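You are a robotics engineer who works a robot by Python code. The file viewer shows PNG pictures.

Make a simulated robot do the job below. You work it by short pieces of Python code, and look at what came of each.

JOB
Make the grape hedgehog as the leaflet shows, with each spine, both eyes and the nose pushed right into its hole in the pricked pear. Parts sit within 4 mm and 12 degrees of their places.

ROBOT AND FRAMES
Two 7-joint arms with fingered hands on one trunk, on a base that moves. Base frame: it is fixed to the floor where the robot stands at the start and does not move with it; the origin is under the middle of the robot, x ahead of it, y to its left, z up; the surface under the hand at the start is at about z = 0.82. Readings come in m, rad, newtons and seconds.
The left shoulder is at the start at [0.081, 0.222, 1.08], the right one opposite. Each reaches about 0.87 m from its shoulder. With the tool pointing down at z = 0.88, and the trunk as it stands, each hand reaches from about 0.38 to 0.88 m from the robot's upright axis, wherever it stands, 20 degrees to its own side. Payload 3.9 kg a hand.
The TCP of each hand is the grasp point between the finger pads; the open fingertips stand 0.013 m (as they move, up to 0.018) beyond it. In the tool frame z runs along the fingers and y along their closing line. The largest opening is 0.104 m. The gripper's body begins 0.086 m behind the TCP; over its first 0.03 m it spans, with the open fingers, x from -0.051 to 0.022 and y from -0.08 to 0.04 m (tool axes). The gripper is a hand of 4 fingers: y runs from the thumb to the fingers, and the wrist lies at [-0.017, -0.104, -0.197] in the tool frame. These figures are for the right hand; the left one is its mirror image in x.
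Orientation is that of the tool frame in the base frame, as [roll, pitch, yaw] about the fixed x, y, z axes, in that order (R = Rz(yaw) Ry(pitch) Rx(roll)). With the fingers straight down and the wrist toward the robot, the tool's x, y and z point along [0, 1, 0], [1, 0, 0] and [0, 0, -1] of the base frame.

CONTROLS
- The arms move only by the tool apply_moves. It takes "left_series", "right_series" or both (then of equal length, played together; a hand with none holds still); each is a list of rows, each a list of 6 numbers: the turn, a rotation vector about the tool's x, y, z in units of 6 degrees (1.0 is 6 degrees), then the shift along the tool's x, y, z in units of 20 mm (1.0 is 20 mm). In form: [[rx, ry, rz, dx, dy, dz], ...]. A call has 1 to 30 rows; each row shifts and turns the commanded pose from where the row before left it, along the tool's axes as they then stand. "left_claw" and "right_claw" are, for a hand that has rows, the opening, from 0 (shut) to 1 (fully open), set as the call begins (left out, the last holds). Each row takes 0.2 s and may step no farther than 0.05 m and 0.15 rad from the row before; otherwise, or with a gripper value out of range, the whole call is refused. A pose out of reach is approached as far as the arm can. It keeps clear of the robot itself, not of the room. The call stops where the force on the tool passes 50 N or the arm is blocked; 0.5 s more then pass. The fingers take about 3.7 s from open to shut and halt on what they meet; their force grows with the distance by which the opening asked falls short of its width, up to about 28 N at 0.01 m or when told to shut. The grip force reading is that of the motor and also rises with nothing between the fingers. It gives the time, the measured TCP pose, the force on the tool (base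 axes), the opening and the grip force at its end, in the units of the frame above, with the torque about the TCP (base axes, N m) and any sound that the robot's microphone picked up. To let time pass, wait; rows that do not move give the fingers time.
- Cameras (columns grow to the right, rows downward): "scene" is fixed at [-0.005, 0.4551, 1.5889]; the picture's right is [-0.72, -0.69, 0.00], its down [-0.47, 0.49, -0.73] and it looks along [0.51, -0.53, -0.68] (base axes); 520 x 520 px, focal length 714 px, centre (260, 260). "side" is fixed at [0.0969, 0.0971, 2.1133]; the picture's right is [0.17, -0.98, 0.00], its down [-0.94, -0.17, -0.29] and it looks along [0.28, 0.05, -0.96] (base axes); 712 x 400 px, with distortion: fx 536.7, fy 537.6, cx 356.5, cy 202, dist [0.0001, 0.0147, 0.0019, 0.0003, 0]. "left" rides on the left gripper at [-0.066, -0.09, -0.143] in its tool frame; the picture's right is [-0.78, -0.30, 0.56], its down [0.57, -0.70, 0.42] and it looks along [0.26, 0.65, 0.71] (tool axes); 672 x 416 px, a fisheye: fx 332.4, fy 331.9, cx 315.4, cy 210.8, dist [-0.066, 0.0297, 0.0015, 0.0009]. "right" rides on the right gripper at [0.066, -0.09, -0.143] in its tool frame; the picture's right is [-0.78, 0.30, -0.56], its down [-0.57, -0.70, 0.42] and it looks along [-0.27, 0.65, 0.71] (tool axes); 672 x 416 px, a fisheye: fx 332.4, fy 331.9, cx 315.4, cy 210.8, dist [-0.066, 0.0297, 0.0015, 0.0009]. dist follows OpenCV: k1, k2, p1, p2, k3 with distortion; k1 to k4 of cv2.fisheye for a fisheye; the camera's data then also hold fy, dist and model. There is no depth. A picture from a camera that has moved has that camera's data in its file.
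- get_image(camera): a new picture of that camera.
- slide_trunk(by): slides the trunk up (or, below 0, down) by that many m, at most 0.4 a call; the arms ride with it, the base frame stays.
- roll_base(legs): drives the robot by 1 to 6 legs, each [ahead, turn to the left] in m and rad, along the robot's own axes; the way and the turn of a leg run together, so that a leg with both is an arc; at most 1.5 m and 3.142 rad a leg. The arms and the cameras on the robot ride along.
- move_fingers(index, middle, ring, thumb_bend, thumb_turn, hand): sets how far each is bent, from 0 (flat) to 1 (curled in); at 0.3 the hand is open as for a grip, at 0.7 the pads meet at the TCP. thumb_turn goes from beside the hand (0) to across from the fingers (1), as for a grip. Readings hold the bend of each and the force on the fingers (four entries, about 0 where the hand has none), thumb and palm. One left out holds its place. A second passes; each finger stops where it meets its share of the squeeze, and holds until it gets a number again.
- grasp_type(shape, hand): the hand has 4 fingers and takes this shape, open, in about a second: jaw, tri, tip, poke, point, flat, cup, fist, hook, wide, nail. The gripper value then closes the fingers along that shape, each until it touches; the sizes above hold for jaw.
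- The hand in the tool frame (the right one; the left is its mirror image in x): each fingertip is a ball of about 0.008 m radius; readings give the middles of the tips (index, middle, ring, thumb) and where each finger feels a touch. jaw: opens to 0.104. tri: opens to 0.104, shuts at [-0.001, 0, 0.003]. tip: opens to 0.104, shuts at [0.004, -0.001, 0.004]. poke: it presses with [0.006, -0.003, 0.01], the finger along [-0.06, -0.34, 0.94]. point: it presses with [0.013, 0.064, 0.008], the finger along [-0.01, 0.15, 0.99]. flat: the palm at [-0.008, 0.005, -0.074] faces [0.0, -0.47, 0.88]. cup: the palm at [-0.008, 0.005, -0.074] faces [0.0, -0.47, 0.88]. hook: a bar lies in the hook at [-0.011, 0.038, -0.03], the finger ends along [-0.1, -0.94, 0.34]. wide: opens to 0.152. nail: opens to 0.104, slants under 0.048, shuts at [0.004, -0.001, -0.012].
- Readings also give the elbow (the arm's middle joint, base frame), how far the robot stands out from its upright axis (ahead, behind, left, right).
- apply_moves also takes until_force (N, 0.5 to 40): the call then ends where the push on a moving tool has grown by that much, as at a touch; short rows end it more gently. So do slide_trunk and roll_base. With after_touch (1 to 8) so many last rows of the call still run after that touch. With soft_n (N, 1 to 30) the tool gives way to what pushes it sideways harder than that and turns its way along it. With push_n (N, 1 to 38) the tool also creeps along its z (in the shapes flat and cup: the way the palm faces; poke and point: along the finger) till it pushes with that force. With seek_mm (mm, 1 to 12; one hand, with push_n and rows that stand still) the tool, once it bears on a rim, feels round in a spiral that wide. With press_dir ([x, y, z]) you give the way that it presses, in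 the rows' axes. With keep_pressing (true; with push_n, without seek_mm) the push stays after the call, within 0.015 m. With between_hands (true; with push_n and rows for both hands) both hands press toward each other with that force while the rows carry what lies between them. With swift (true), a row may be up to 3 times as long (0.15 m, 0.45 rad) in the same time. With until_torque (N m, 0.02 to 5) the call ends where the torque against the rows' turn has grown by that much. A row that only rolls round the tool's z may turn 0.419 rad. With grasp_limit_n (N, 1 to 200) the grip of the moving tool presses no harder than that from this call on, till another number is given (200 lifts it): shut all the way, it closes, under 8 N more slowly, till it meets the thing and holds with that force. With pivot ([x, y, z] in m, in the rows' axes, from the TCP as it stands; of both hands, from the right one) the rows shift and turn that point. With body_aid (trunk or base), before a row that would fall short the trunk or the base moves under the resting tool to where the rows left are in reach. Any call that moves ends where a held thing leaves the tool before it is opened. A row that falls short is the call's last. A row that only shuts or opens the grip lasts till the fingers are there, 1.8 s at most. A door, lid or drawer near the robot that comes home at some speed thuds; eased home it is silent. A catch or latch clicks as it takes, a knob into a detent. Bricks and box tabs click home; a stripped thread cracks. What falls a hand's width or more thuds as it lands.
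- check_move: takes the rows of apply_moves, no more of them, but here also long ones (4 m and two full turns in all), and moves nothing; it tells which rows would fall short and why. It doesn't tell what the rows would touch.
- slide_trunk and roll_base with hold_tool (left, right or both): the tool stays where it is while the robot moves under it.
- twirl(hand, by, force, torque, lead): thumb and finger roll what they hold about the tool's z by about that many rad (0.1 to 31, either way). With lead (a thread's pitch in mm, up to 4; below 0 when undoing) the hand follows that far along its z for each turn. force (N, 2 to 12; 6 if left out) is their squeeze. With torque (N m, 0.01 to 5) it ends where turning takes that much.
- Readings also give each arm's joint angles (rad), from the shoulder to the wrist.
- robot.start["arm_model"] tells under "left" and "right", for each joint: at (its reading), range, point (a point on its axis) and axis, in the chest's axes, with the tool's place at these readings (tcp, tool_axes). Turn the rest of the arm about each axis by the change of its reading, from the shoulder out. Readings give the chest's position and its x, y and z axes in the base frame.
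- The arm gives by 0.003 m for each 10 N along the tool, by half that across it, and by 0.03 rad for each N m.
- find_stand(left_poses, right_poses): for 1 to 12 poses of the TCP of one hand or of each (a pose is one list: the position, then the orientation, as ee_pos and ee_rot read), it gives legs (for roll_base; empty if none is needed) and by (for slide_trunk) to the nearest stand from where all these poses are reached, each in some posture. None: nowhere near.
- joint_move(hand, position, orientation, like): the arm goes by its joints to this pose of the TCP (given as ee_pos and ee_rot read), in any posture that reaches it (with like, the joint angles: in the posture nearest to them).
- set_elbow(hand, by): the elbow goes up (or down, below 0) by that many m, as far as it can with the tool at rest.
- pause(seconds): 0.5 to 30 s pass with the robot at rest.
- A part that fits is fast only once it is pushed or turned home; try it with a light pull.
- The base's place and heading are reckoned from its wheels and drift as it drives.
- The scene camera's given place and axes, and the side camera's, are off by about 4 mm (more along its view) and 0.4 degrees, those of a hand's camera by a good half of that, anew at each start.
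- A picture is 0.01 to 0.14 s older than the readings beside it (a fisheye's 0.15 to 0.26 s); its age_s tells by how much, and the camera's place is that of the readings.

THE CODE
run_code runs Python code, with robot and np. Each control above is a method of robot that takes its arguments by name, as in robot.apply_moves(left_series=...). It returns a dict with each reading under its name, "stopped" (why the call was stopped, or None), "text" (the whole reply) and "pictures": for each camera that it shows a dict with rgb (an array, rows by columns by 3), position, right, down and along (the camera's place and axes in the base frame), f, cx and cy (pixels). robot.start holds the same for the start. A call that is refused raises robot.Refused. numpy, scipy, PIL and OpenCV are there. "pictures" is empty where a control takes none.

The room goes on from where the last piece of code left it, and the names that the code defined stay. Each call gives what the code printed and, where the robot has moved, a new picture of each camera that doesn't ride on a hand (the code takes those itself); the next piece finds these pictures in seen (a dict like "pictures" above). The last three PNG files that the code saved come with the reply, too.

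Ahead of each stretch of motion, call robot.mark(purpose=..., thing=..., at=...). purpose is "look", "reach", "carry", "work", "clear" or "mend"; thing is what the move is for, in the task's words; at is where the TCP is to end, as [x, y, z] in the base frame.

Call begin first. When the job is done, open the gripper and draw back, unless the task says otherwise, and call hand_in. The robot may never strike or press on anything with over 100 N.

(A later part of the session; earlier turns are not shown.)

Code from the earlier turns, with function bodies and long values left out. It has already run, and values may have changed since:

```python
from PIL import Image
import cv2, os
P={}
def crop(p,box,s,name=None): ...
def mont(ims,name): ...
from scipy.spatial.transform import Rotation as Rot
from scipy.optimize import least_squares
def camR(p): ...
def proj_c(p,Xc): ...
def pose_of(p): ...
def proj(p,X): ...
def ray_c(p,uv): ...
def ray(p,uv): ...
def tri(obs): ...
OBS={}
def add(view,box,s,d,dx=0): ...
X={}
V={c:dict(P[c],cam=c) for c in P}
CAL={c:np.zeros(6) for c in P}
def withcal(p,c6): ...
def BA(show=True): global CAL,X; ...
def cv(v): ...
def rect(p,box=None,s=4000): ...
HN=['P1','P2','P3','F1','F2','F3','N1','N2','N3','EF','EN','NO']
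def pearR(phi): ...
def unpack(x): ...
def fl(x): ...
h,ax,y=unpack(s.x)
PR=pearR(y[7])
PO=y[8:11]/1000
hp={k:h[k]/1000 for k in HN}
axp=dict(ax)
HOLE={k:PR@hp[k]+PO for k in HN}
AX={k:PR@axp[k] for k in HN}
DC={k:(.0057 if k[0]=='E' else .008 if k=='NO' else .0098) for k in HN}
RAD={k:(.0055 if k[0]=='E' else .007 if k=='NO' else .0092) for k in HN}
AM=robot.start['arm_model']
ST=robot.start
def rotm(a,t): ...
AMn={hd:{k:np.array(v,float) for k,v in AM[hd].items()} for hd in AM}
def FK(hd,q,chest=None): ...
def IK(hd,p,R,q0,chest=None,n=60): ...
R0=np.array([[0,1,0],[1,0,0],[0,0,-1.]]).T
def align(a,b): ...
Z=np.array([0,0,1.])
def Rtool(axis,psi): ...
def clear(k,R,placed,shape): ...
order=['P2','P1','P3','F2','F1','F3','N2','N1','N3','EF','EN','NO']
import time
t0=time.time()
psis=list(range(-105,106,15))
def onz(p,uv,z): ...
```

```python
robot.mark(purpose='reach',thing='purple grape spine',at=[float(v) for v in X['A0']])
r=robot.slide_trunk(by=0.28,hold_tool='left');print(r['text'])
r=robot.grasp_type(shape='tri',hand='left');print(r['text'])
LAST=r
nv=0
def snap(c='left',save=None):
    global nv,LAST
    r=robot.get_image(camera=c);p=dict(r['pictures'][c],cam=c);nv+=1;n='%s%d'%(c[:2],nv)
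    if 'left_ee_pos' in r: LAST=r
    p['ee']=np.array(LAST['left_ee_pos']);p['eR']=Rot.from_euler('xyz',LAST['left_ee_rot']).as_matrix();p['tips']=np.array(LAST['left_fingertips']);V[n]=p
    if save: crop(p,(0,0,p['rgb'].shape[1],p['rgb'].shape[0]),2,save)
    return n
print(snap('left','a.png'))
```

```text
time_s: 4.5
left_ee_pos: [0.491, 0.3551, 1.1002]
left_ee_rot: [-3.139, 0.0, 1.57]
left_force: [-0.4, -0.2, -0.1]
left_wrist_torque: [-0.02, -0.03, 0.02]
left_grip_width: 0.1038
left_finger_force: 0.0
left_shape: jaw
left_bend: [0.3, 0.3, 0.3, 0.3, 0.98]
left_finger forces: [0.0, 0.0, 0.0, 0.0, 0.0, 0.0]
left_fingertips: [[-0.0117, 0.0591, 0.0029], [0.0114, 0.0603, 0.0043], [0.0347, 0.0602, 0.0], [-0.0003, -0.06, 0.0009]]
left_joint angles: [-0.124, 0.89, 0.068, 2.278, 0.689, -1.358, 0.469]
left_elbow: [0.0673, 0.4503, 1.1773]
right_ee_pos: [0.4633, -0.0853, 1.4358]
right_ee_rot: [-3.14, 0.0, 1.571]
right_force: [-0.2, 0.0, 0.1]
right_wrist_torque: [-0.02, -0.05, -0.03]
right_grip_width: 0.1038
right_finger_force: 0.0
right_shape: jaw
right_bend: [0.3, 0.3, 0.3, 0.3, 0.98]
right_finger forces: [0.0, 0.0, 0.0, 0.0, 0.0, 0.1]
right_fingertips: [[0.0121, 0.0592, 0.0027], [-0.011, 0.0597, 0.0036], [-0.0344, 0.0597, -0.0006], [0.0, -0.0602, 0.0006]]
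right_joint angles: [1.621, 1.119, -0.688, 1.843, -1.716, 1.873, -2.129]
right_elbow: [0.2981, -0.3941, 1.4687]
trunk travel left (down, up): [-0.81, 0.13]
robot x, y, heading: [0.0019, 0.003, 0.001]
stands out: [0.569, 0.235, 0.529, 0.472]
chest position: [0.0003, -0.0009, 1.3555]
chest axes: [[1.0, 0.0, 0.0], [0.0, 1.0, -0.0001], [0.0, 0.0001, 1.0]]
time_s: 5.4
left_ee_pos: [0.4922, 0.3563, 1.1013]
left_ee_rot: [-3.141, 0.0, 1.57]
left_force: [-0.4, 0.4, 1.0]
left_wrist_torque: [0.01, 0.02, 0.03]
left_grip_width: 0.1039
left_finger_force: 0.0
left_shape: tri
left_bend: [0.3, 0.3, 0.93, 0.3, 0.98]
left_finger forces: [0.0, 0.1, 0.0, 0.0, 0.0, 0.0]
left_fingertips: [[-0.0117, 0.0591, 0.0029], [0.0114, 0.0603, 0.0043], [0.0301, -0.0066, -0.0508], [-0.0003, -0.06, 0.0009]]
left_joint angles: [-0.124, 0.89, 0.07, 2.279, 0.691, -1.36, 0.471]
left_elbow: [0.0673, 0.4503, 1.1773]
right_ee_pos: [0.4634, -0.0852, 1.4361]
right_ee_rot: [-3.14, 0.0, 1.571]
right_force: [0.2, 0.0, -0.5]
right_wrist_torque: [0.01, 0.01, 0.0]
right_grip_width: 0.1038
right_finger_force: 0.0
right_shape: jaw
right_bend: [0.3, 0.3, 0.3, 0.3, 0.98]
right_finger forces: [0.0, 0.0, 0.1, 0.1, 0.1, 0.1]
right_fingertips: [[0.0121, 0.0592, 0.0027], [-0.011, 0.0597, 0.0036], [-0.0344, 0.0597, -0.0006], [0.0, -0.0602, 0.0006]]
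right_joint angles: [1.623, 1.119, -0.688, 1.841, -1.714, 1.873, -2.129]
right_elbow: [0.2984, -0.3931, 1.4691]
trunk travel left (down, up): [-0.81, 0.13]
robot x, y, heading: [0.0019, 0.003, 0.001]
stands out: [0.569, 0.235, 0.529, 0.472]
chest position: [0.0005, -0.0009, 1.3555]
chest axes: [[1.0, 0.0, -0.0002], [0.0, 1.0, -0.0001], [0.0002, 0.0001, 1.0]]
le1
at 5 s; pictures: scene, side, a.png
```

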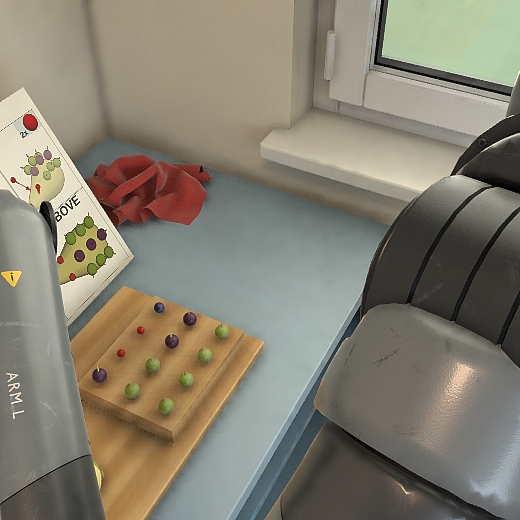

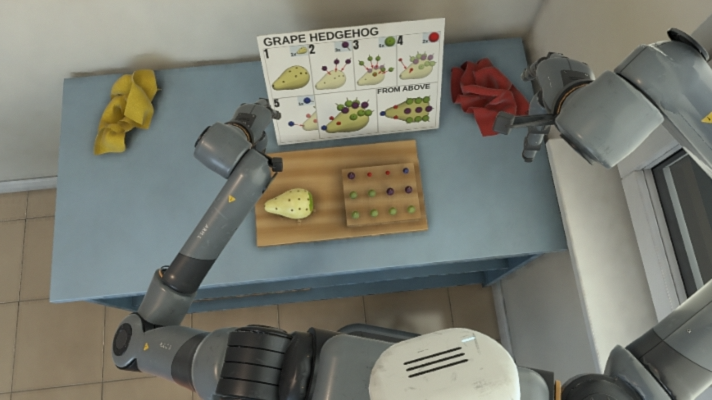

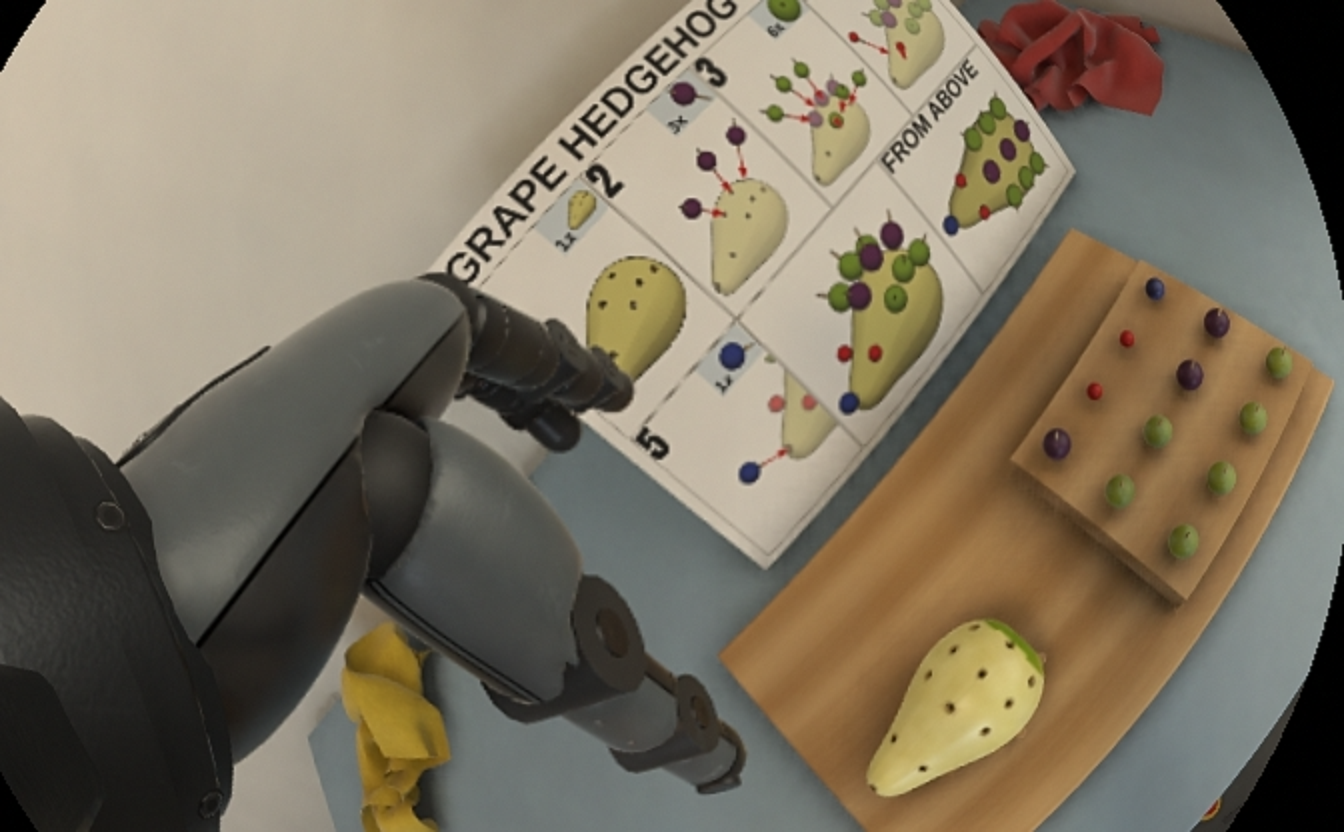

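```python
from scipy.interpolate import PchipInterpolator
def cur(): return np.array(LAST['left_ee_pos']),Rot.from_euler('xyz',LAST['left_ee_rot']).as_matrix()
def rows_of(poses):
    rows=[]
    for (p,R),(p2,R2) in zip(poses[:-1],poses[1:]):
        rows.append([float(v) for v in np.r_[np.degrees(Rot.from_matrix(R.T@R2).as_rotvec())/6,R.T@(p2-p)/.02]])
    return rows
def bez(ctrl,Ra,Rb,n=None,step=.03,rstep=.11,rwin=(0,1)):
    ctrl=np.array(ctrl);w=Rot.from_matrix(Ra.T@Rb).as_rotvec()
    def at(t):
        c=ctrl.copy()
        while len(c)>1: c=c[:-1]*(1-t)+c[1:]*t
        u=np.clip((t-rwin[0])/(rwin[1]-rwin[0]),0,1)
        return c[0],Ra@Rot.from_rotvec(w*u).as_matrix()
    for m in ([n] if n else range(2,31)):
        ts=np.linspace(0,1,m+1);ts=.5*ts+.5*(3*ts**2-2*ts**3);ps=[at(t) for t in ts];rw=np.array(rows_of(ps))
        if np.linalg.norm(rw[:,3:],axis=1).max()*.02<=step and np.radians(np.linalg.norm(rw[:,:3],axis=1).max()*6)<=rstep: break
    return ps
def show(r):
    print('t',r['time_s'],'stop',r['stopped'],'pos',r['left_ee_pos'],'rot',r['left_ee_rot'],'F',r['left_force'],'w',r['left_grip_width'],'gf',r['left_finger_force'],r['left_finger forces'],'\n  tips',r['left_fingertips'])
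    known=set(ST.keys())
    for l in r['text'].split('\n'):
        if l.split(':')[0] not in known and not l.startswith('right'): print('  >',l)
def mv(rows,**kw):
    global LAST
    r=robot.apply_moves(left_series=rows,**kw);LAST=r;show(r);return r
def fl3(p): return [round(float(v),4) for v in p]
p,R=cur();Rg=Rtool(Z,5);tg=X['A0']+[0,0,.045]
rows=rows_of(bez([p,tg+[0,0,.08],tg],R,Rg));print(len(rows))
print(robot.check_move(left_series=rows)['text'])
robot.mark(purpose='reach',thing='purple grape spine',at=fl3(X['A0']+[0,0,.003]))
mv(rows,left_claw=.31)
n=snap('left','a.png');print(n,LAST['left_ee_pos'],LAST['left_grip_width'],tg)
```

```text
13
every row is in reach
left fingertips at the last pose, as now bent (base frame): [[0.589, 0.181, 0.908], [0.588, 0.204, 0.907], [0.52, 0.217, 0.962], [0.469, 0.182, 0.91]]
t 8.5 stop None pos [0.5297, 0.1871, 0.9109] rot [3.141, -0.001, 1.652] F [-0.5, 0.1, 0.1] w 0.0319 gf 0.0 [0.0, 0.0, 0.1, 0.0, 0.0, 0.1] 
  tips [[-0.0089, 0.0241, 0.0039], [0.0109, 0.0241, 0.0039], [0.0293, -0.0072, -0.0538], [-0.0003, -0.0243, 0.0039]]
  > left joints allow a turn about the tool's z of: [4.014, -1.92]
le2 [0.5297, 0.1871, 0.9109] 0.0319 [0.5304 0.1876 0.9114]
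at 8 s; pictures: scene, side, a.png
```

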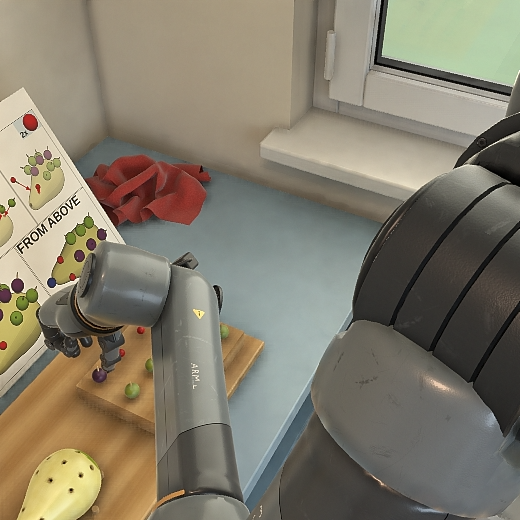

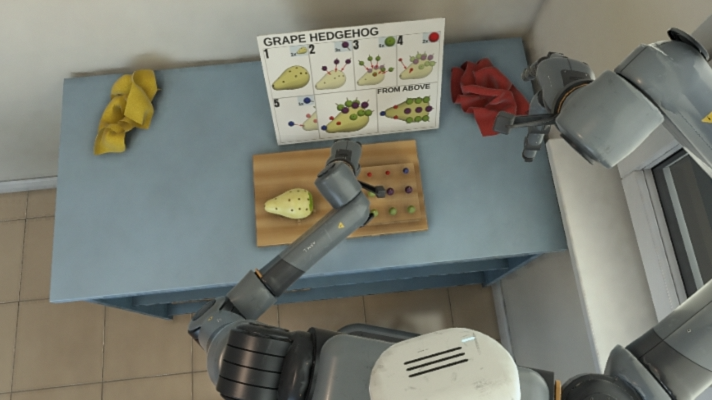

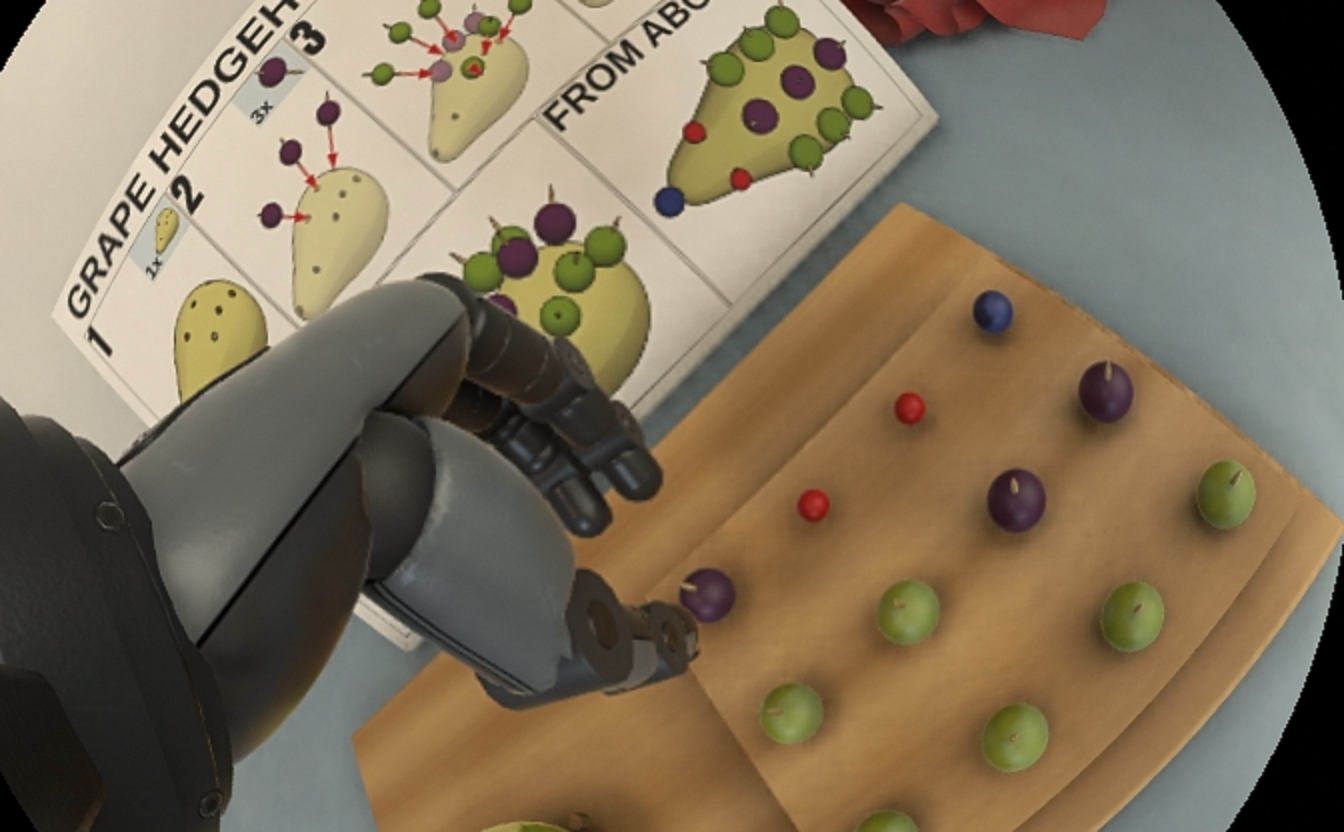

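```python
from PIL import ImageDraw
from scipy.ndimage import map_coordinates, gaussian_filter
def basis(d):
    a=np.cross(d,[.3,.5,.8]);a/=np.linalg.norm(a);return a,np.cross(d,a)
def circ(p,c,r,n=48):
    R,t=pose_of(p);d=c-t;L=np.linalg.norm(d);d=d/L;a,b=basis(d);th=np.linspace(0,2*np.pi,n+1);k=np.tan(np.arcsin(r/L))
    return proj(p,t+d+k*(np.outer(np.cos(th),a)+np.outer(np.sin(th),b)))
def samp(im,uv): return np.stack([map_coordinates(im[...,c],[uv[...,1]-.5,uv[...,0]-.5],order=1,mode='nearest') for c in range(im.shape[2])],-1)
def sphfit(p,c,r,win=4,fixr=False):
    # outline fit; returns centre pixel, radius (at the distance of c), share of outline found
    lab=cv2.cvtColor(p['rgb'].astype('f4')/255,cv2.COLOR_RGB2Lab);R,t=pose_of(p);d=c-t;L=np.linalg.norm(d);d=d/L;k=r/L
    for w in(win,2):
        a,b=basis(d);th=np.linspace(0,2*np.pi,72,endpoint=False);rr=k+np.arange(-w,w+.01,.1)/p['f']
        e=np.outer(np.cos(th),a)+np.outer(np.sin(th),b)
        uv=proj(p,(t+d+rr[None,:,None]*e[:,None,:]).reshape(-1,3)).reshape(72,-1,2)
        g=np.linalg.norm(gaussian_filter(samp(lab,uv),(0,5,0),order=(0,1,0),mode='nearest')*[1,1.5,1.5],axis=2);ro=rr[g.argmax(1)]
        xy=np.c_[ro*np.cos(th),ro*np.sin(th)]*p['f']
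        s=least_squares(lambda x:np.linalg.norm(xy-x[:2],axis=1)-(r/L*p['f'] if fixr else x[2]),[0,0,k*p['f']],loss='cauchy',f_scale=.4)
        d=d+(s.x[0]*a+s.x[1]*b)/p['f'];d/=np.linalg.norm(d);k=s.x[2]/p['f']
    return proj(p,t+d)[0],k*L,(np.abs(s.fun)<.6).mean()
def holefit(p,c,rad=.0042):
    uv=proj(p,c)[0];g=p['rgb'].astype(float)[...,:2].mean(2);w=max(2.5,rad*p['f']/np.linalg.norm(c-pose_of(p)[1]))
    yy,xx=np.mgrid[:g.shape[0],:g.shape[1]]+.5
    for _ in range(4):
        m=np.hypot(xx-uv[0],yy-uv[1])<w;v=g[m]
        if len(v)<5: return uv,0
        bg=np.percentile(v,70);wt=np.clip(.88-v/bg,0,.3)
        if wt.sum()==0: return uv,0
        uv=np.array([xx[m]@wt,yy[m]@wt])/wt.sum()
    return uv,1-v.min()/bg
def over(p,box,s,circles=(),pts=(),lines=(),name=None,gamma=1):
    im=crop(p,box,s)
    if gamma!=1: im=Image.fromarray((255*(np.array(im)/255.)**gamma).astype('u1'))
    dr=ImageDraw.Draw(im);T=lambda uv:[tuple(q) for q in (np.atleast_2d(uv)-box[:2])*s]
    for c,r in circles: dr.line(T(circ(p,c,r)),fill=(0,255,255))
    for c in pts:
        u,v=T(proj(p,c) if len(c)==3 else c)[0];dr.line([(u-5,v),(u+5,v)],fill=(255,0,255));dr.line([(u,v-5),(u,v+5)],fill=(255,0,255))
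    for a,b in lines: dr.line(T(proj(p,np.array([a,b]))),fill=(0,0,255))
    if name: im.save(name)
    return im
PARTS=['A0','A1','A2','A3','B0','B1','B2','B3','C0','C1','C2','C3'];PRAD={k:.009 for k in PARTS};PRAD.update(A1=.0055,A2=.0055,A3=.007)
def inimg(p,uv,m): return m<uv[0]<p['rgb'].shape[1]-m and m<uv[1]<p['rgb'].shape[0]-m
p=cv('le2')
for k in PARTS:
    u0=proj(p,X[k])[0]
    if inimg(p,u0,18):
        uv,r,q=sphfit(p,X[k],PRAD[k]);print(k,uv-u0,round(r*1000,2),round(q,2))
        if q>.5: OBS.setdefault('le2',{})[k]=uv
over(p,(260,190,400,350),7,circles=[(p['ee']+p['eR']@t,.008) for t in p['tips'][[0,1,3]]]+[(X['A0'],.009)],name='a.png',gamma=.6)
for v in ['le1','le2']:
    q=V[v];print(q['eR'].T@(q['position']-q['ee']),(q['eR'].T@camR(q)).ravel())
```

```text
A0 [-2.113 -0.237] 9.08 0.83
A1 [-2.1824  0.0019] 5.23 1.0
A2 [-2.6701  0.5739] 5.23 1.0
A3 [-2.3601  0.7235] 7.18 1.0
B0 [-3.1457 -0.3897] 9.33 1.0
B1 [-3.3372 -0.0541] 9.31 1.0
B2 [-3.2585  0.4125] 9.12 1.0
B3 [-3.1703  0.4585] 9.16 1.0
C1 [-3.9197 -1.0557] 9.37 1.0
C2 [-4.08   -0.1364] 9.39 0.96
C3 [-3.4165  0.4936] 9.45 0.99
[-0.0678 -0.0918 -0.1432] [-0.776   0.5717  0.2663 -0.2947 -0.702   0.6483  0.5576  0.4246  0.7133]
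[-0.0667 -0.089  -0.144 ] [-0.776   0.5719  0.2661 -0.2953 -0.7021  0.6479  0.5573  0.4242  0.7137]
at 8 s; pictures: a.png
```

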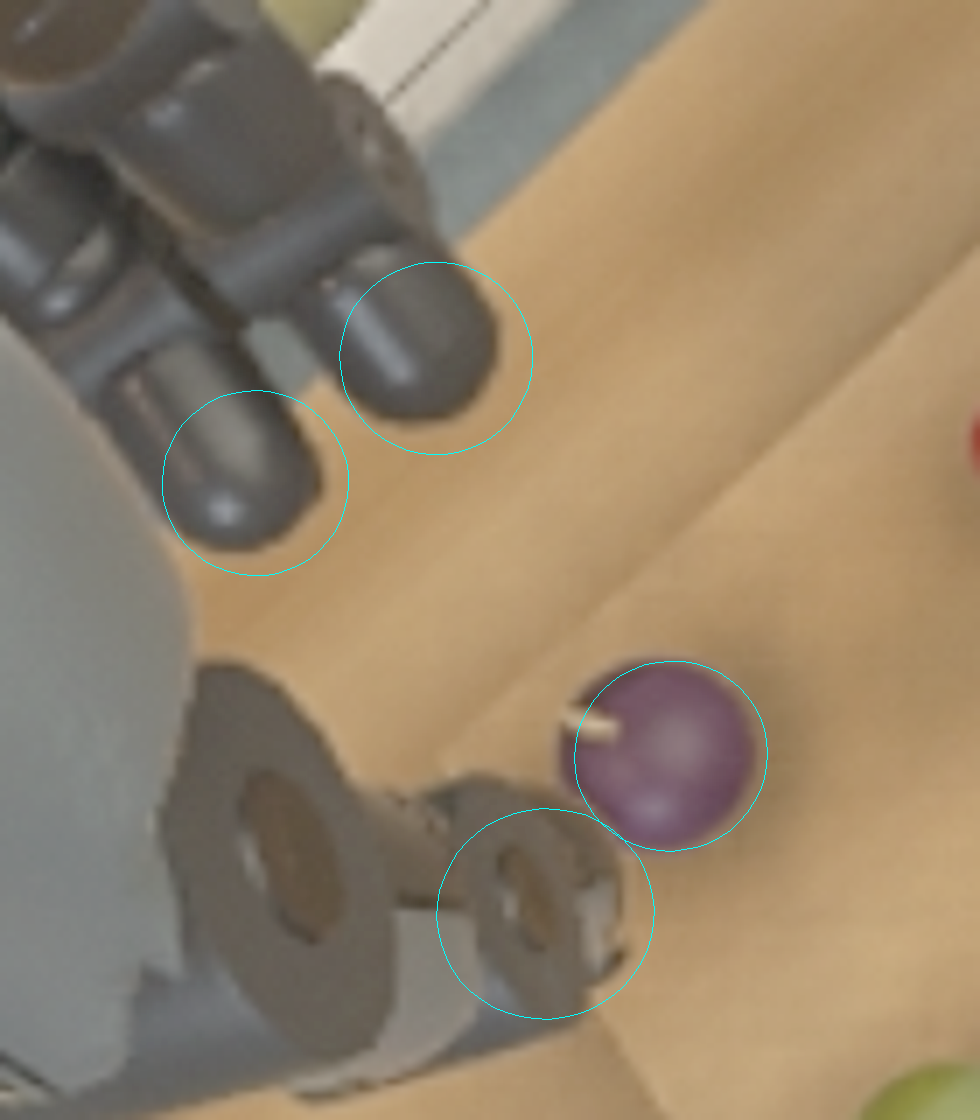

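```python
r=robot.get_image(camera='left');print(r.keys(),r['text'][:400]);print(r['pictures']['left']['position'],V['le2']['position'])
print(V['left']['position'],V['le1']['position'])
for v in['left','le1']:
    p=cv(v);e=[]
    for k in PARTS:
        uv,r,q=sphfit(p,X[k],PRAD[k],win=3);e.append(uv-proj(p,X[k])[0]);OBS.setdefault(v,{})[k]=uv
    print(v,np.mean(e,0),np.std(e,0));e=[]
    for k in HN[:11]:
        uv,q=holefit(p,X[k]);e.append(uv-proj(p,X[k])[0])
        if v=='le1' and k not in('P3',): OBS[v][k]=uv
    print(np.array(e).T)
BA()
```

```text
dict_keys(['stopped', 'text', 'taken', 'pictures']) taken
[0.4463 0.1132 1.0548] [0.4463 0.1132 1.0548]
[0.4002 0.2886 1.2445] [0.4004 0.2886 1.2446]
left [ 0.0983 -0.0542] [0.0962 0.0984]
[[ 0.2673  0.1396  1.3149  0.204   0.1737  0.2312  0.0545  0.1628  0.0934  0.0106  0.1379]
 [ 0.0242  0.1524 -0.7773  0.018   0.1817 -0.0478  0.2694  0.1857  0.2017  0.1358  0.2194]]
le1 [ 0.1014 -0.0214] [0.1117 0.1115]
[[ 0.2512  0.1215  1.0798  0.1875  0.1202  0.1683  0.0894  0.1267  0.088  -0.0982  0.1181]
 [ 0.1184  0.1783 -0.6353  0.0715  0.2667 -0.3189  0.3197  0.2825  0.2625  0.2083  0.2763]]
left rms 0.14 max K0 0.73
right rms 0.1 max K0 0.23
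side rms 0.11 max K2 0.27
scene rms 0.1 max K2 0.37
le2 rms 0.07 max A3 0.16
le1 rms 0.09 max F3 0.19
scene [-0.0017 -0.0037 -0.0026  0.002  -0.0005 -0.0009]
side [-0.     -0.0025 -0.0044  0.      0.0007  0.0009]
left [ 0.0008 -0.0086 -0.0001  0.0007 -0.0005 -0.0003]
right [-0.0008 -0.0027  0.002  -0.0018 -0.0011 -0.0016]
A0 [0.53   0.1899 0.8676]
A1 [0.5425 0.1466 0.8633]
A2 [0.555  0.1032 0.8633]
A3 [0.5674 0.06   0.8655]
B0 [0.4816 0.1758 0.8673]
B1 [0.4941 0.1324 0.8677]
B2 [0.5067 0.0893 0.8678]
B3 [0.5192 0.046  0.8675]
C0 [0.4331 0.1618 0.8678]
C1 [0.4459 0.1185 0.8677]
C2 [0.4584 0.0753 0.8676]
C3 [0.471  0.0321 0.8672]
EF [0.4362 0.3582 0.8772]
EN [0.4121 0.351  0.8768]
F1 [0.457  0.3246 0.8867]
F2 [0.4613 0.3065 0.8888]
F3 [0.4667 0.2908 0.8824]
K0 [0.5449 0.2169 0.8588]
K1 [0.5951 0.0449 0.8572]
K2 [0.4564 0.005  0.8571]
K3 [0.406  0.1769 0.8582]
N1 [0.4125 0.3115 0.8865]
N2 [0.4187 0.2942 0.888 ]
N3 [0.4226 0.2784 0.8803]
NO [0.4161 0.3819 0.8709]
P1 [0.4338 0.3217 0.8939]
P2 [0.4402 0.299  0.8955]
P3 [0.4461 0.2789 0.8865]
at 8 s; pictures: none, as the robot has not moved
```

```python
OFFS=[];RTC=[]
def note_off(q): OFFS.append(q['eR'].T@(q['position']-q['ee']));RTC.append(q['eR'].T@camR(q))
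V['left'].update(ee=np.array(ST['left_ee_pos']),eR=Rot.from_euler('xyz',ST['left_ee_rot']).as_matrix())
for v in['left','le1','le2']: note_off(V[v])
OFF=np.array([-.0668,-.0903,-.1436]);RT=Rot.from_matrix(np.array(RTC)).mean().as_matrix()
def tcp(v):
    q=V[v];R=camR(q)@RT.T;return q['position']-R@OFF,R
CV='le2'
def cur(): return tcp(CV)
def mv(rows,**kw):
    global LAST,CV
    r=robot.apply_moves(left_series=rows,**kw);LAST=r;show(r);time.sleep(.3);CV=snap('left');note_off(V[CV]);print('  view',CV,'tcp',cur()[0]);return r
G=np.array([.0005,0,.0039])
p,R=cur();tg=X['A0']-Rg@G
rows=rows_of(bez([p,tg+[0,0,.025],tg],R,Rg,n=6))
mv(rows,until_force=3);print(tg)
def tipc(v):
    t,R=tcp(v);return [(t+R@q,.008) for q in V[v]['tips'][[0,1,3]]]
def obs_parts(v,ks,quiet=False,qmin=.6):
    p=cv(v);out={}
    for k in ks:
        u0=proj(p,X[k])[0]
        if inimg(p,u0,18):
            uv,r,q=sphfit(p,X[k],PRAD[k])
            if not quiet: print(k,(uv-u0).round(2),round(r*1000,2),round(q,2),end=' | ')
            if q>qmin: OBS.setdefault(v,{})[k]=uv
    if not quiet: print()
obs_parts(CV,PARTS)
over(cv(CV),(260,190,400,350),7,circles=tipc(CV)+[(X['A0'],.009)],name='a.png',gamma=.6)
```

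```text
t 11.0 stop stopped in row 6 (left hand): the force on the tool changed by as much as was asked; the commanded pose now lies on the row's line, as far along as the tool got pos [0.5283, 0.1887, 0.8735] rot [-3.141, -0.002, 1.661] F [-0.2, 0.1, 1.0] w 0.0319 gf 0.1 [0.0, 0.0, 0.1, 0.0, 0.7, 0.0] 
  tips [[-0.0089, 0.0241, 0.0039], [0.0109, 0.0241, 0.0039], [0.0293, -0.0072, -0.0538], [-0.0003, -0.0243, 0.0039]]
  > left_touch: [-, -, -, [-0.0036, -0.029, 0.013]]
  > left joints allow a turn about the tool's z of: [4.014, -2.793]
  > stopped in row 6 (left hand): the force on the tool changed by as much as was asked; the commanded pose now lies on the row's line, as far along as the tool got
  view le3 tcp [0.5286 0.1886 0.8741]
[0.5301 0.1894 0.8715]
A0 [-2.15 -0.52] 9.33 0.93 | A1 [-0.83 -1.61] 5.37 1.0 | A2 [ 0.22 -2.49] 5.38 1.0 | A3 [ 1.01 -3.08] 7.37 1.0 | B0 [-1.59  0.99] 9.63 0.96 | B1 [ 0.47 -0.18] 9.63 1.0 | B2 [ 1.86 -1.95] 9.35 1.0 | B3 [ 2.4  -2.98] 9.34 1.0 | C1 [2.   1.43] 9.64 0.99 | C2 [ 3.31 -0.37] 9.63 0.97 | C3 [ 3.88 -1.82] 9.6 0.97 |
at 11 s; pictures: scene, side, a.png
```

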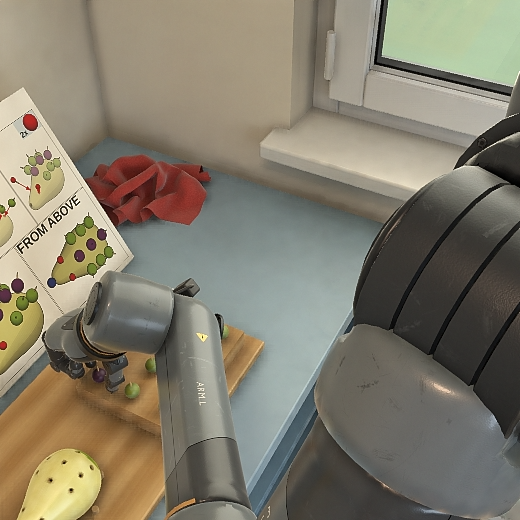

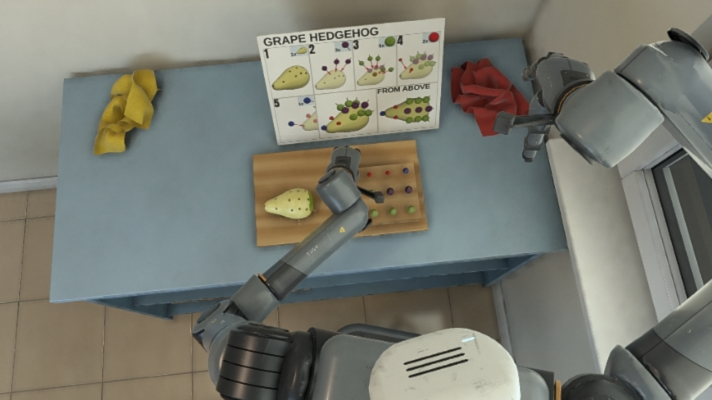

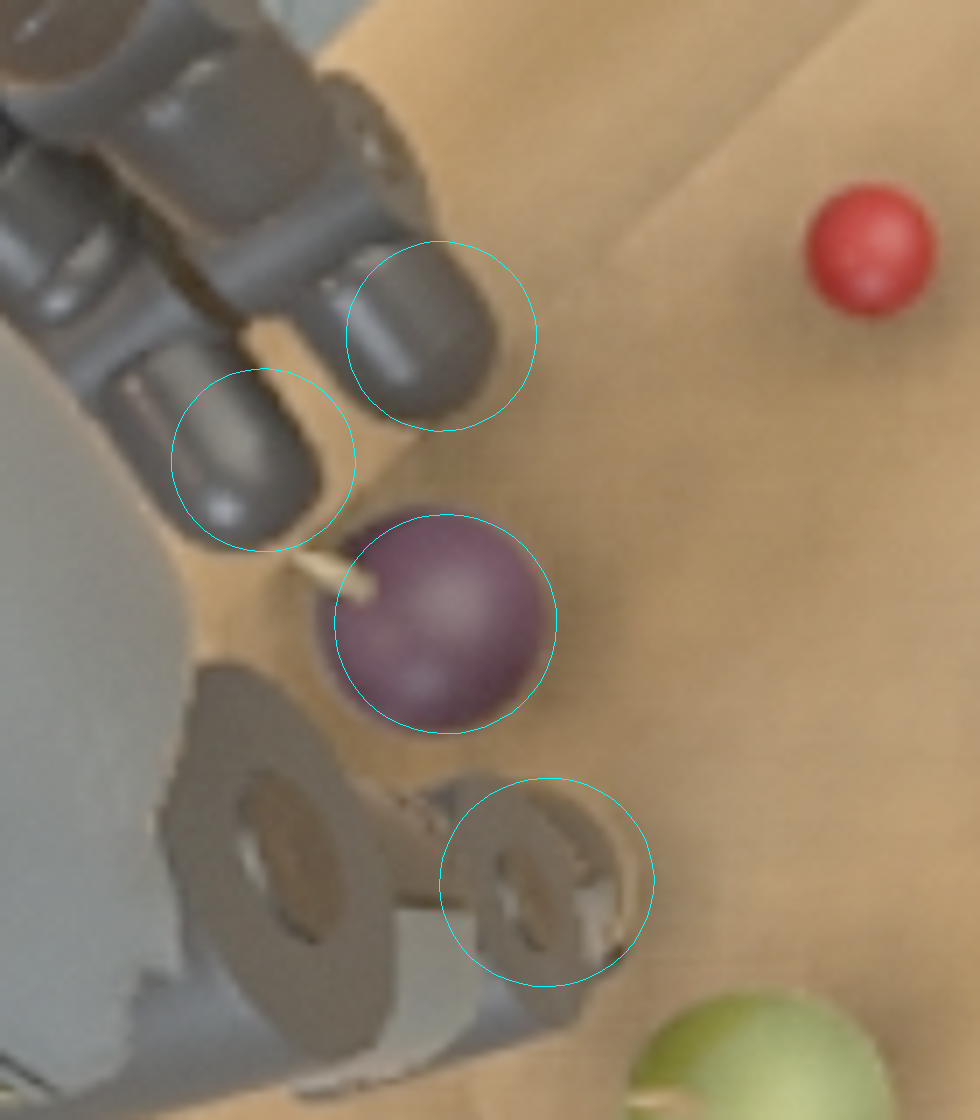

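```python
n=snap('left');print(V[n]['position'],V['le3']['position'],V[n]['age_s'])
obs_parts(n,PARTS)
def pnp(v,prior=(.002,.004)):
    p0=cv(v);ks=[k for k in OBS[v] if k in X];Y=np.array([X[k] for k in ks]);U=np.array([OBS[v][k] for k in ks])
    def mk(x): q=dict(p0);q['Rc']=Rot.from_rotvec(x[:3]).as_matrix()@p0['Rc'];q['tc']=p0['tc']+x[3:];return q
    s=least_squares(lambda x:np.r_[(proj(mk(x),Y)-U).ravel()/.25,x[:3]/prior[1],x[3:]/prior[0]],np.zeros(6),x_scale=.001,loss='soft_l1')
    return mk(s.x),s.x,np.sqrt((s.fun[:-6]**2).mean())*.25
for v in['le3',n]: print(pnp(v,(.01,.02))[1:])
print(np.array(OFFS))
for v,r in[('left',ST),('le3',LAST)]:
    t,R,_,_=FK('left',r['left_joint angles'],r['chest position']);print(t,tcp(v)[0],r['chest position'],r['trunk travel left (down, up)'])
```

```text
[0.4449 0.1139 1.0178] [0.4449 0.1139 1.0178] 0.25
A0 [-2.18 -0.54] 9.32 0.94 | A1 [-0.85 -1.59] 5.38 1.0 | A2 [ 0.21 -2.47] 5.37 1.0 | A3 [ 1.02 -3.09] 7.37 1.0 | B0 [-1.52  1.05] 9.62 0.97 | B1 [ 0.53 -0.18] 9.62 1.0 | B2 [ 1.81 -1.91] 9.38 0.99 | B3 [ 2.39 -2.97] 9.34 0.99 | C1 [2.   1.39] 9.64 0.97 | C2 [ 3.31 -0.38] 9.63 0.97 | C3 [ 3.89 -1.83] 9.6 0.96 | 
(array([-0.0027, -0.    ,  0.0002,  0.0011,  0.0011, -0.0035]), np.float64(0.10758253452908892))
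(array([-0.0028,  0.0002,  0.0001,  0.0011,  0.0011, -0.0034]), np.float64(0.10542034618670487))
[[-0.0673 -0.0912 -0.1447]
 [-0.0678 -0.0918 -0.1432]
 [-0.0667 -0.089  -0.144 ]
 [-0.0667 -0.0899 -0.1444]]
[0.4906 0.3563 1.1006] [0.4905 0.3553 1.1009] [-0.0001, 0.0009, 1.0772] [-0.53, 0.41]
[0.5284 0.1875 0.8726] [0.5286 0.1886 0.8741] [0.0004, -0.0009, 1.3555] [-0.809, 0.131]
at 11 s; pictures: none, as the robot has not moved
```

```python
from scipy.sparse import lil_matrix
VS={'le2':30}   # pose slack factor for each view
VD={}
def cv(v): 
    return withcal(V[v],CAL[V[v]['cam']]+VD.get(v,0))
EXTRA=[]
def BA(show=True):
    names=[k for k in sorted(set(k for v in OBS for k in OBS[v])) if sum(k in OBS[v] for v in OBS)>=2]
    for k in names:
        if k not in X: X[k]=tri([(cv(v),OBS[v][k]) for v in OBS if k in OBS[v]])[0]
    cams=list(CAL);ix={k:i for i,k in enumerate(names)};vs=[v for v in OBS if V[v]['cam']=='left'];n0=24+6*len(vs);X0=np.array([X[k] for k in names])
    pre={v:([ix[k] for k in OBS[v] if k in ix],np.array([OBS[v][k] for k in OBS[v] if k in ix]),[k for k in OBS[v] if k in ix]) for v in OBS}
    def f(x,rep=False):
        C=x[:24].reshape(4,6);Dv=x[24:n0].reshape(-1,6);Y=x[n0:].reshape(-1,3);r=[]
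        for v in OBS:
            ii,U,ks=pre[v]
            if not ii: continue
            e=proj(withcal(V[v],C[cams.index(V[v]['cam'])]+(Dv[vs.index(v)] if v in vs else 0)),Y[ii])-U
            if rep: print(v,'rms',np.sqrt((e**2).mean()).round(2),'max',ks[np.abs(e).max(1).argmax()],np.abs(e).max().round(2),Dv[vs.index(v)] if v in vs else '')
            r.append((e/np.array([.15 if k in PARTS else .35 for k in ks])[:,None]).ravel())
        for i,c in enumerate(cams):
            s=1 if c in('scene','side') else .55
            r.append(C[i]/(s*np.array([.005,.005,.005,.003,.003,.005])))
        for i,v in enumerate(vs): r.append(Dv[i]/(VS.get(v,1)*np.array([.0005]*3+[.0002]*3)))
        r.append(((Y-X0)/.02).ravel())
        for g in EXTRA: r.append(np.atleast_1d(g(C,{k:Y[ix[k]] for k in names})))
        return np.concatenate(r)
    x0=np.r_[np.concatenate([CAL[c] for c in cams]),np.concatenate([VD.get(v,np.zeros(6)) for v in vs]),X0.ravel()]
    s=least_squares(f,x0,x_scale=.001,loss='soft_l1',f_scale=2);f(s.x,show)
    for i,c in enumerate(cams): CAL[c]=s.x[6*i:6*i+6]
    for i,v in enumerate(vs): VD[v]=s.x[24+6*i:30+6*i]
    for k in names: X[k]=s.x[n0+3*ix[k]:n0+3+3*ix[k]]
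    if show:
        for c in cams: print(c,CAL[c])
        print('; '.join('%s %s'%(k,X[k]) for k in names))
BA()
OFF=np.mean(OFFS,0)
p,R=cur();print(p,R.T@(X['A0']-p))
over(cv(CV),(260,190,400,350),7,circles=tipc(CV)+[(X['A0'],.009)],name='a.png',gamma=.6)
```

```text
left rms 0.13 max K0 0.68 [ 0.0002  0.      0.0001 -0.     -0.     -0.    ]
right rms 0.12 max K0 0.35 
side rms 0.1 max K1 0.26 
scene rms 0.11 max K2 0.32 
le2 rms 0.04 max B1 0.1 [-0.0016 -0.0011  0.0008 -0.0011 -0.001  -0.0031]
le1 rms 0.08 max F3 0.22 [ 0.0004  0.0001  0.0002 -0.     -0.0001  0.    ]
le3 rms 0.04 max C2 0.08 [-0.0003 -0.0001 -0.0002  0.      0.      0.    ]
le4 rms 0.04 max C2 0.08 [-0.0002 -0.     -0.0002  0.      0.      0.    ]
scene [ 0.0014 -0.001  -0.0039  0.0006 -0.      0.0019]
side [ 0.     -0.0007 -0.0038 -0.0004  0.0008  0.0059]
left [ 0.003  -0.0013 -0.0037  0.0007 -0.0005  0.0005]
right [-0.0018 -0.0019  0.002  -0.001  -0.0011 -0.0023]
A0 [0.5288 0.1877 0.871 ]; A1 [0.5412 0.1446 0.8668]; A2 [0.5535 0.1015 0.8671]; A3 [0.5658 0.0586 0.8694]; B0 [0.4807 0.1738 0.8708]; B1 [0.4931 0.1307 0.8712]; B2 [0.5056 0.0877 0.8715]; B3 [0.518  0.0447 0.8716]; C0 [0.4326 0.1599 0.8711]; C1 [0.4452 0.1169 0.8713]; C2 [0.4576 0.074  0.8713]; C3 [0.47   0.0309 0.8711]; EF [0.436  0.3548 0.8796]; EN [0.4122 0.3477 0.8789]; F1 [0.4567 0.3216 0.8889]; F2 [0.4609 0.3036 0.8911]; F3 [0.4661 0.288  0.8854]; K0 [0.5435 0.2146 0.8623]; K1 [0.5932 0.0435 0.8612]; K2 [0.4555 0.004  0.8614]; K3 [0.4057 0.1749 0.8616]; N1 [0.4126 0.3087 0.8886]; N2 [0.4186 0.2915 0.8903]; N3 [0.4224 0.2758 0.8827]; NO [0.4161 0.3783 0.8728]; P1 [0.4337 0.3188 0.896 ]; P2 [0.44   0.2963 0.8978]; P3 [0.4458 0.2763 0.889 ]
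[0.5288 0.1889 0.8736] [-0.0012 -0.0001  0.0026]
at 11 s; pictures: a.png
```

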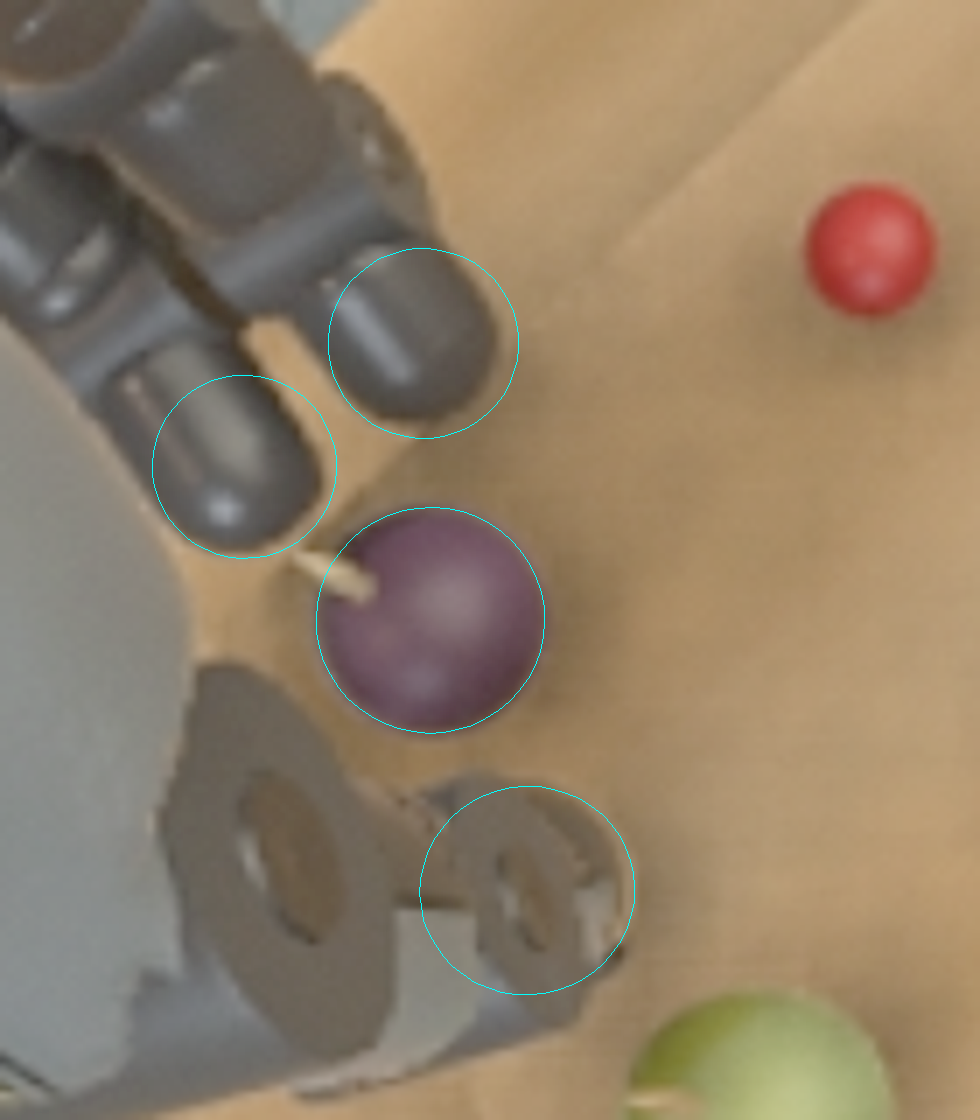

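```python
G=np.array([.0008,.0012,.0041])
p,R=cur();d=R.T@(X['A0']-p)-G
ZR=[0.]*6
mv([[0,0,0]+list(d/.02),ZR,ZR,ZR,ZR,ZR],left_claw=0,grasp_limit_n=8)
def intool(v,Y): t,R=tcp(v);return R.T@(Y-t)
print(intool(CV,X['A0']))
over(cv(CV),(270,220,380,330),9,circles=tipc(CV)+[(X['A0'],.009)],pts=[X['A0']+Z*.0173],name='a.png',gamma=.6)
```

```text
t 12.6 stop None pos [0.5281, 0.1873, 0.8744] rot [-3.141, -0.002, 1.661] F [0.0, 0.2, -0.3] w 0.0114 gf 6.0 [3.4, 2.3, 0.0, 0.0, 5.8, 0.0] 
  tips [[-0.0086, 0.0139, 0.0041], [0.0115, 0.0116, 0.004], [0.0296, -0.0074, -0.0573], [0.0008, -0.0146, 0.0032]]
  > left_mean force: [0.33, 0.26, 0.17]
  > left_touch: [[-0.0051, 0.0094, 0.0042], [0.0065, 0.007, 0.004], -, [-0.0003, -0.0091, 0.0029]]
  > left joints allow a turn about the tool's z of: [4.014, -2.793]
  view le5 tcp [0.527  0.1874 0.875 ]
[0.     0.0018 0.004 ]
at 13 s; pictures: scene, side, a.png
```

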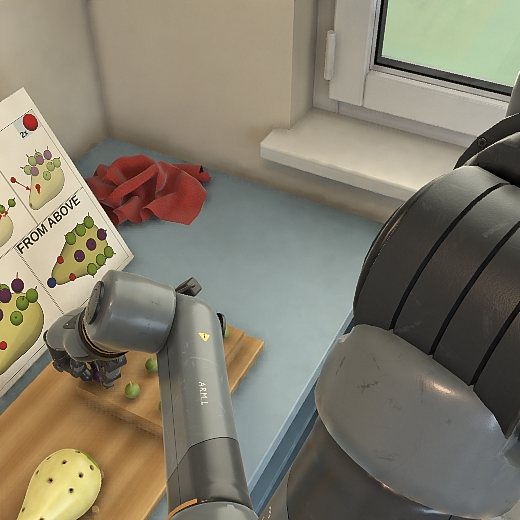

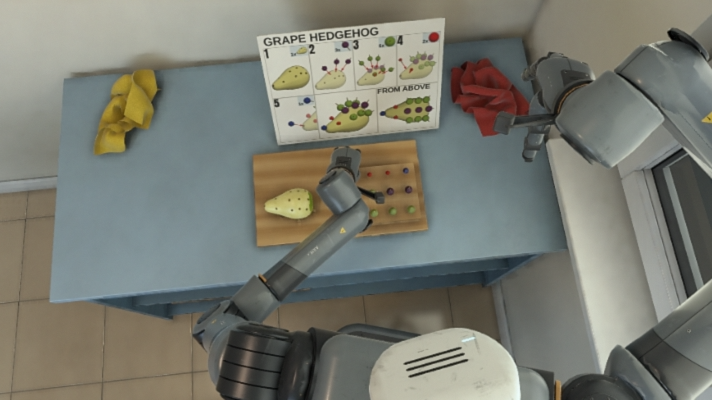

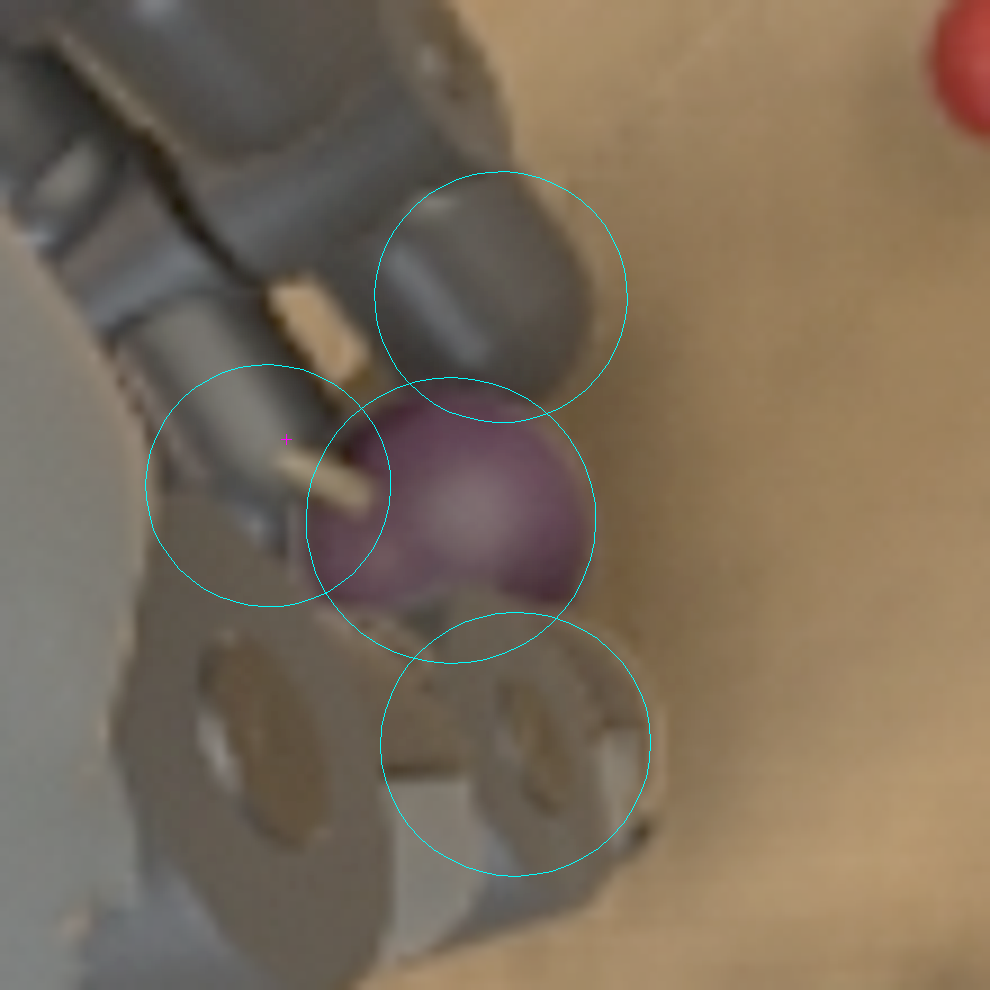

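```python
robot.mark(purpose='carry',thing='purple grape spine',at=fl3(X['P2']+AX['P2']*.014))
mv([[0,0,0,0,0,-d/20] for d in (3,5,7,8,10,10,7)])
t,R=cur();c=t+R@np.array([-.0009,.0005,.004])
over(cv(CV),(280,230,390,330),9,circles=[(c,.009)],pts=[c+Z*.0173,c-Z*.029],name='a.png',gamma=.6)
s1=snap('scene');uv=proj(cv(s1),c)[0].astype(int)
over(cv(s1),(uv[0]-45,uv[1]-40,uv[0]+45,uv[1]+50),10,circles=[(c,.009)],pts=[c+Z*.0173,c-Z*.029],name='b.png',gamma=.7)
```

```text
t 14.4 stop None pos [0.5292, 0.1874, 0.9248] rot [3.141, -0.002, 1.661] F [0.1, 0.7, 0.1] w 0.0097 gf 6.6 [3.7, 2.4, 0.0, 0.0, 6.2, 0.0] 
  tips [[-0.0074, 0.0126, 0.006], [0.0115, 0.0116, 0.004], [0.0301, -0.0052, -0.0642], [0.0008, -0.0146, 0.0032]]
  > left_touch: [[-0.0049, 0.0076, 0.005], [0.007, 0.0071, 0.0039], -, [-0.0007, -0.0088, 0.004]]
  > left joints allow a turn about the tool's z of: [4.014, -1.745]
  view le6 tcp [0.5263 0.1868 0.924 ]
at 14 s; pictures: scene, side, a.png, b.png
```

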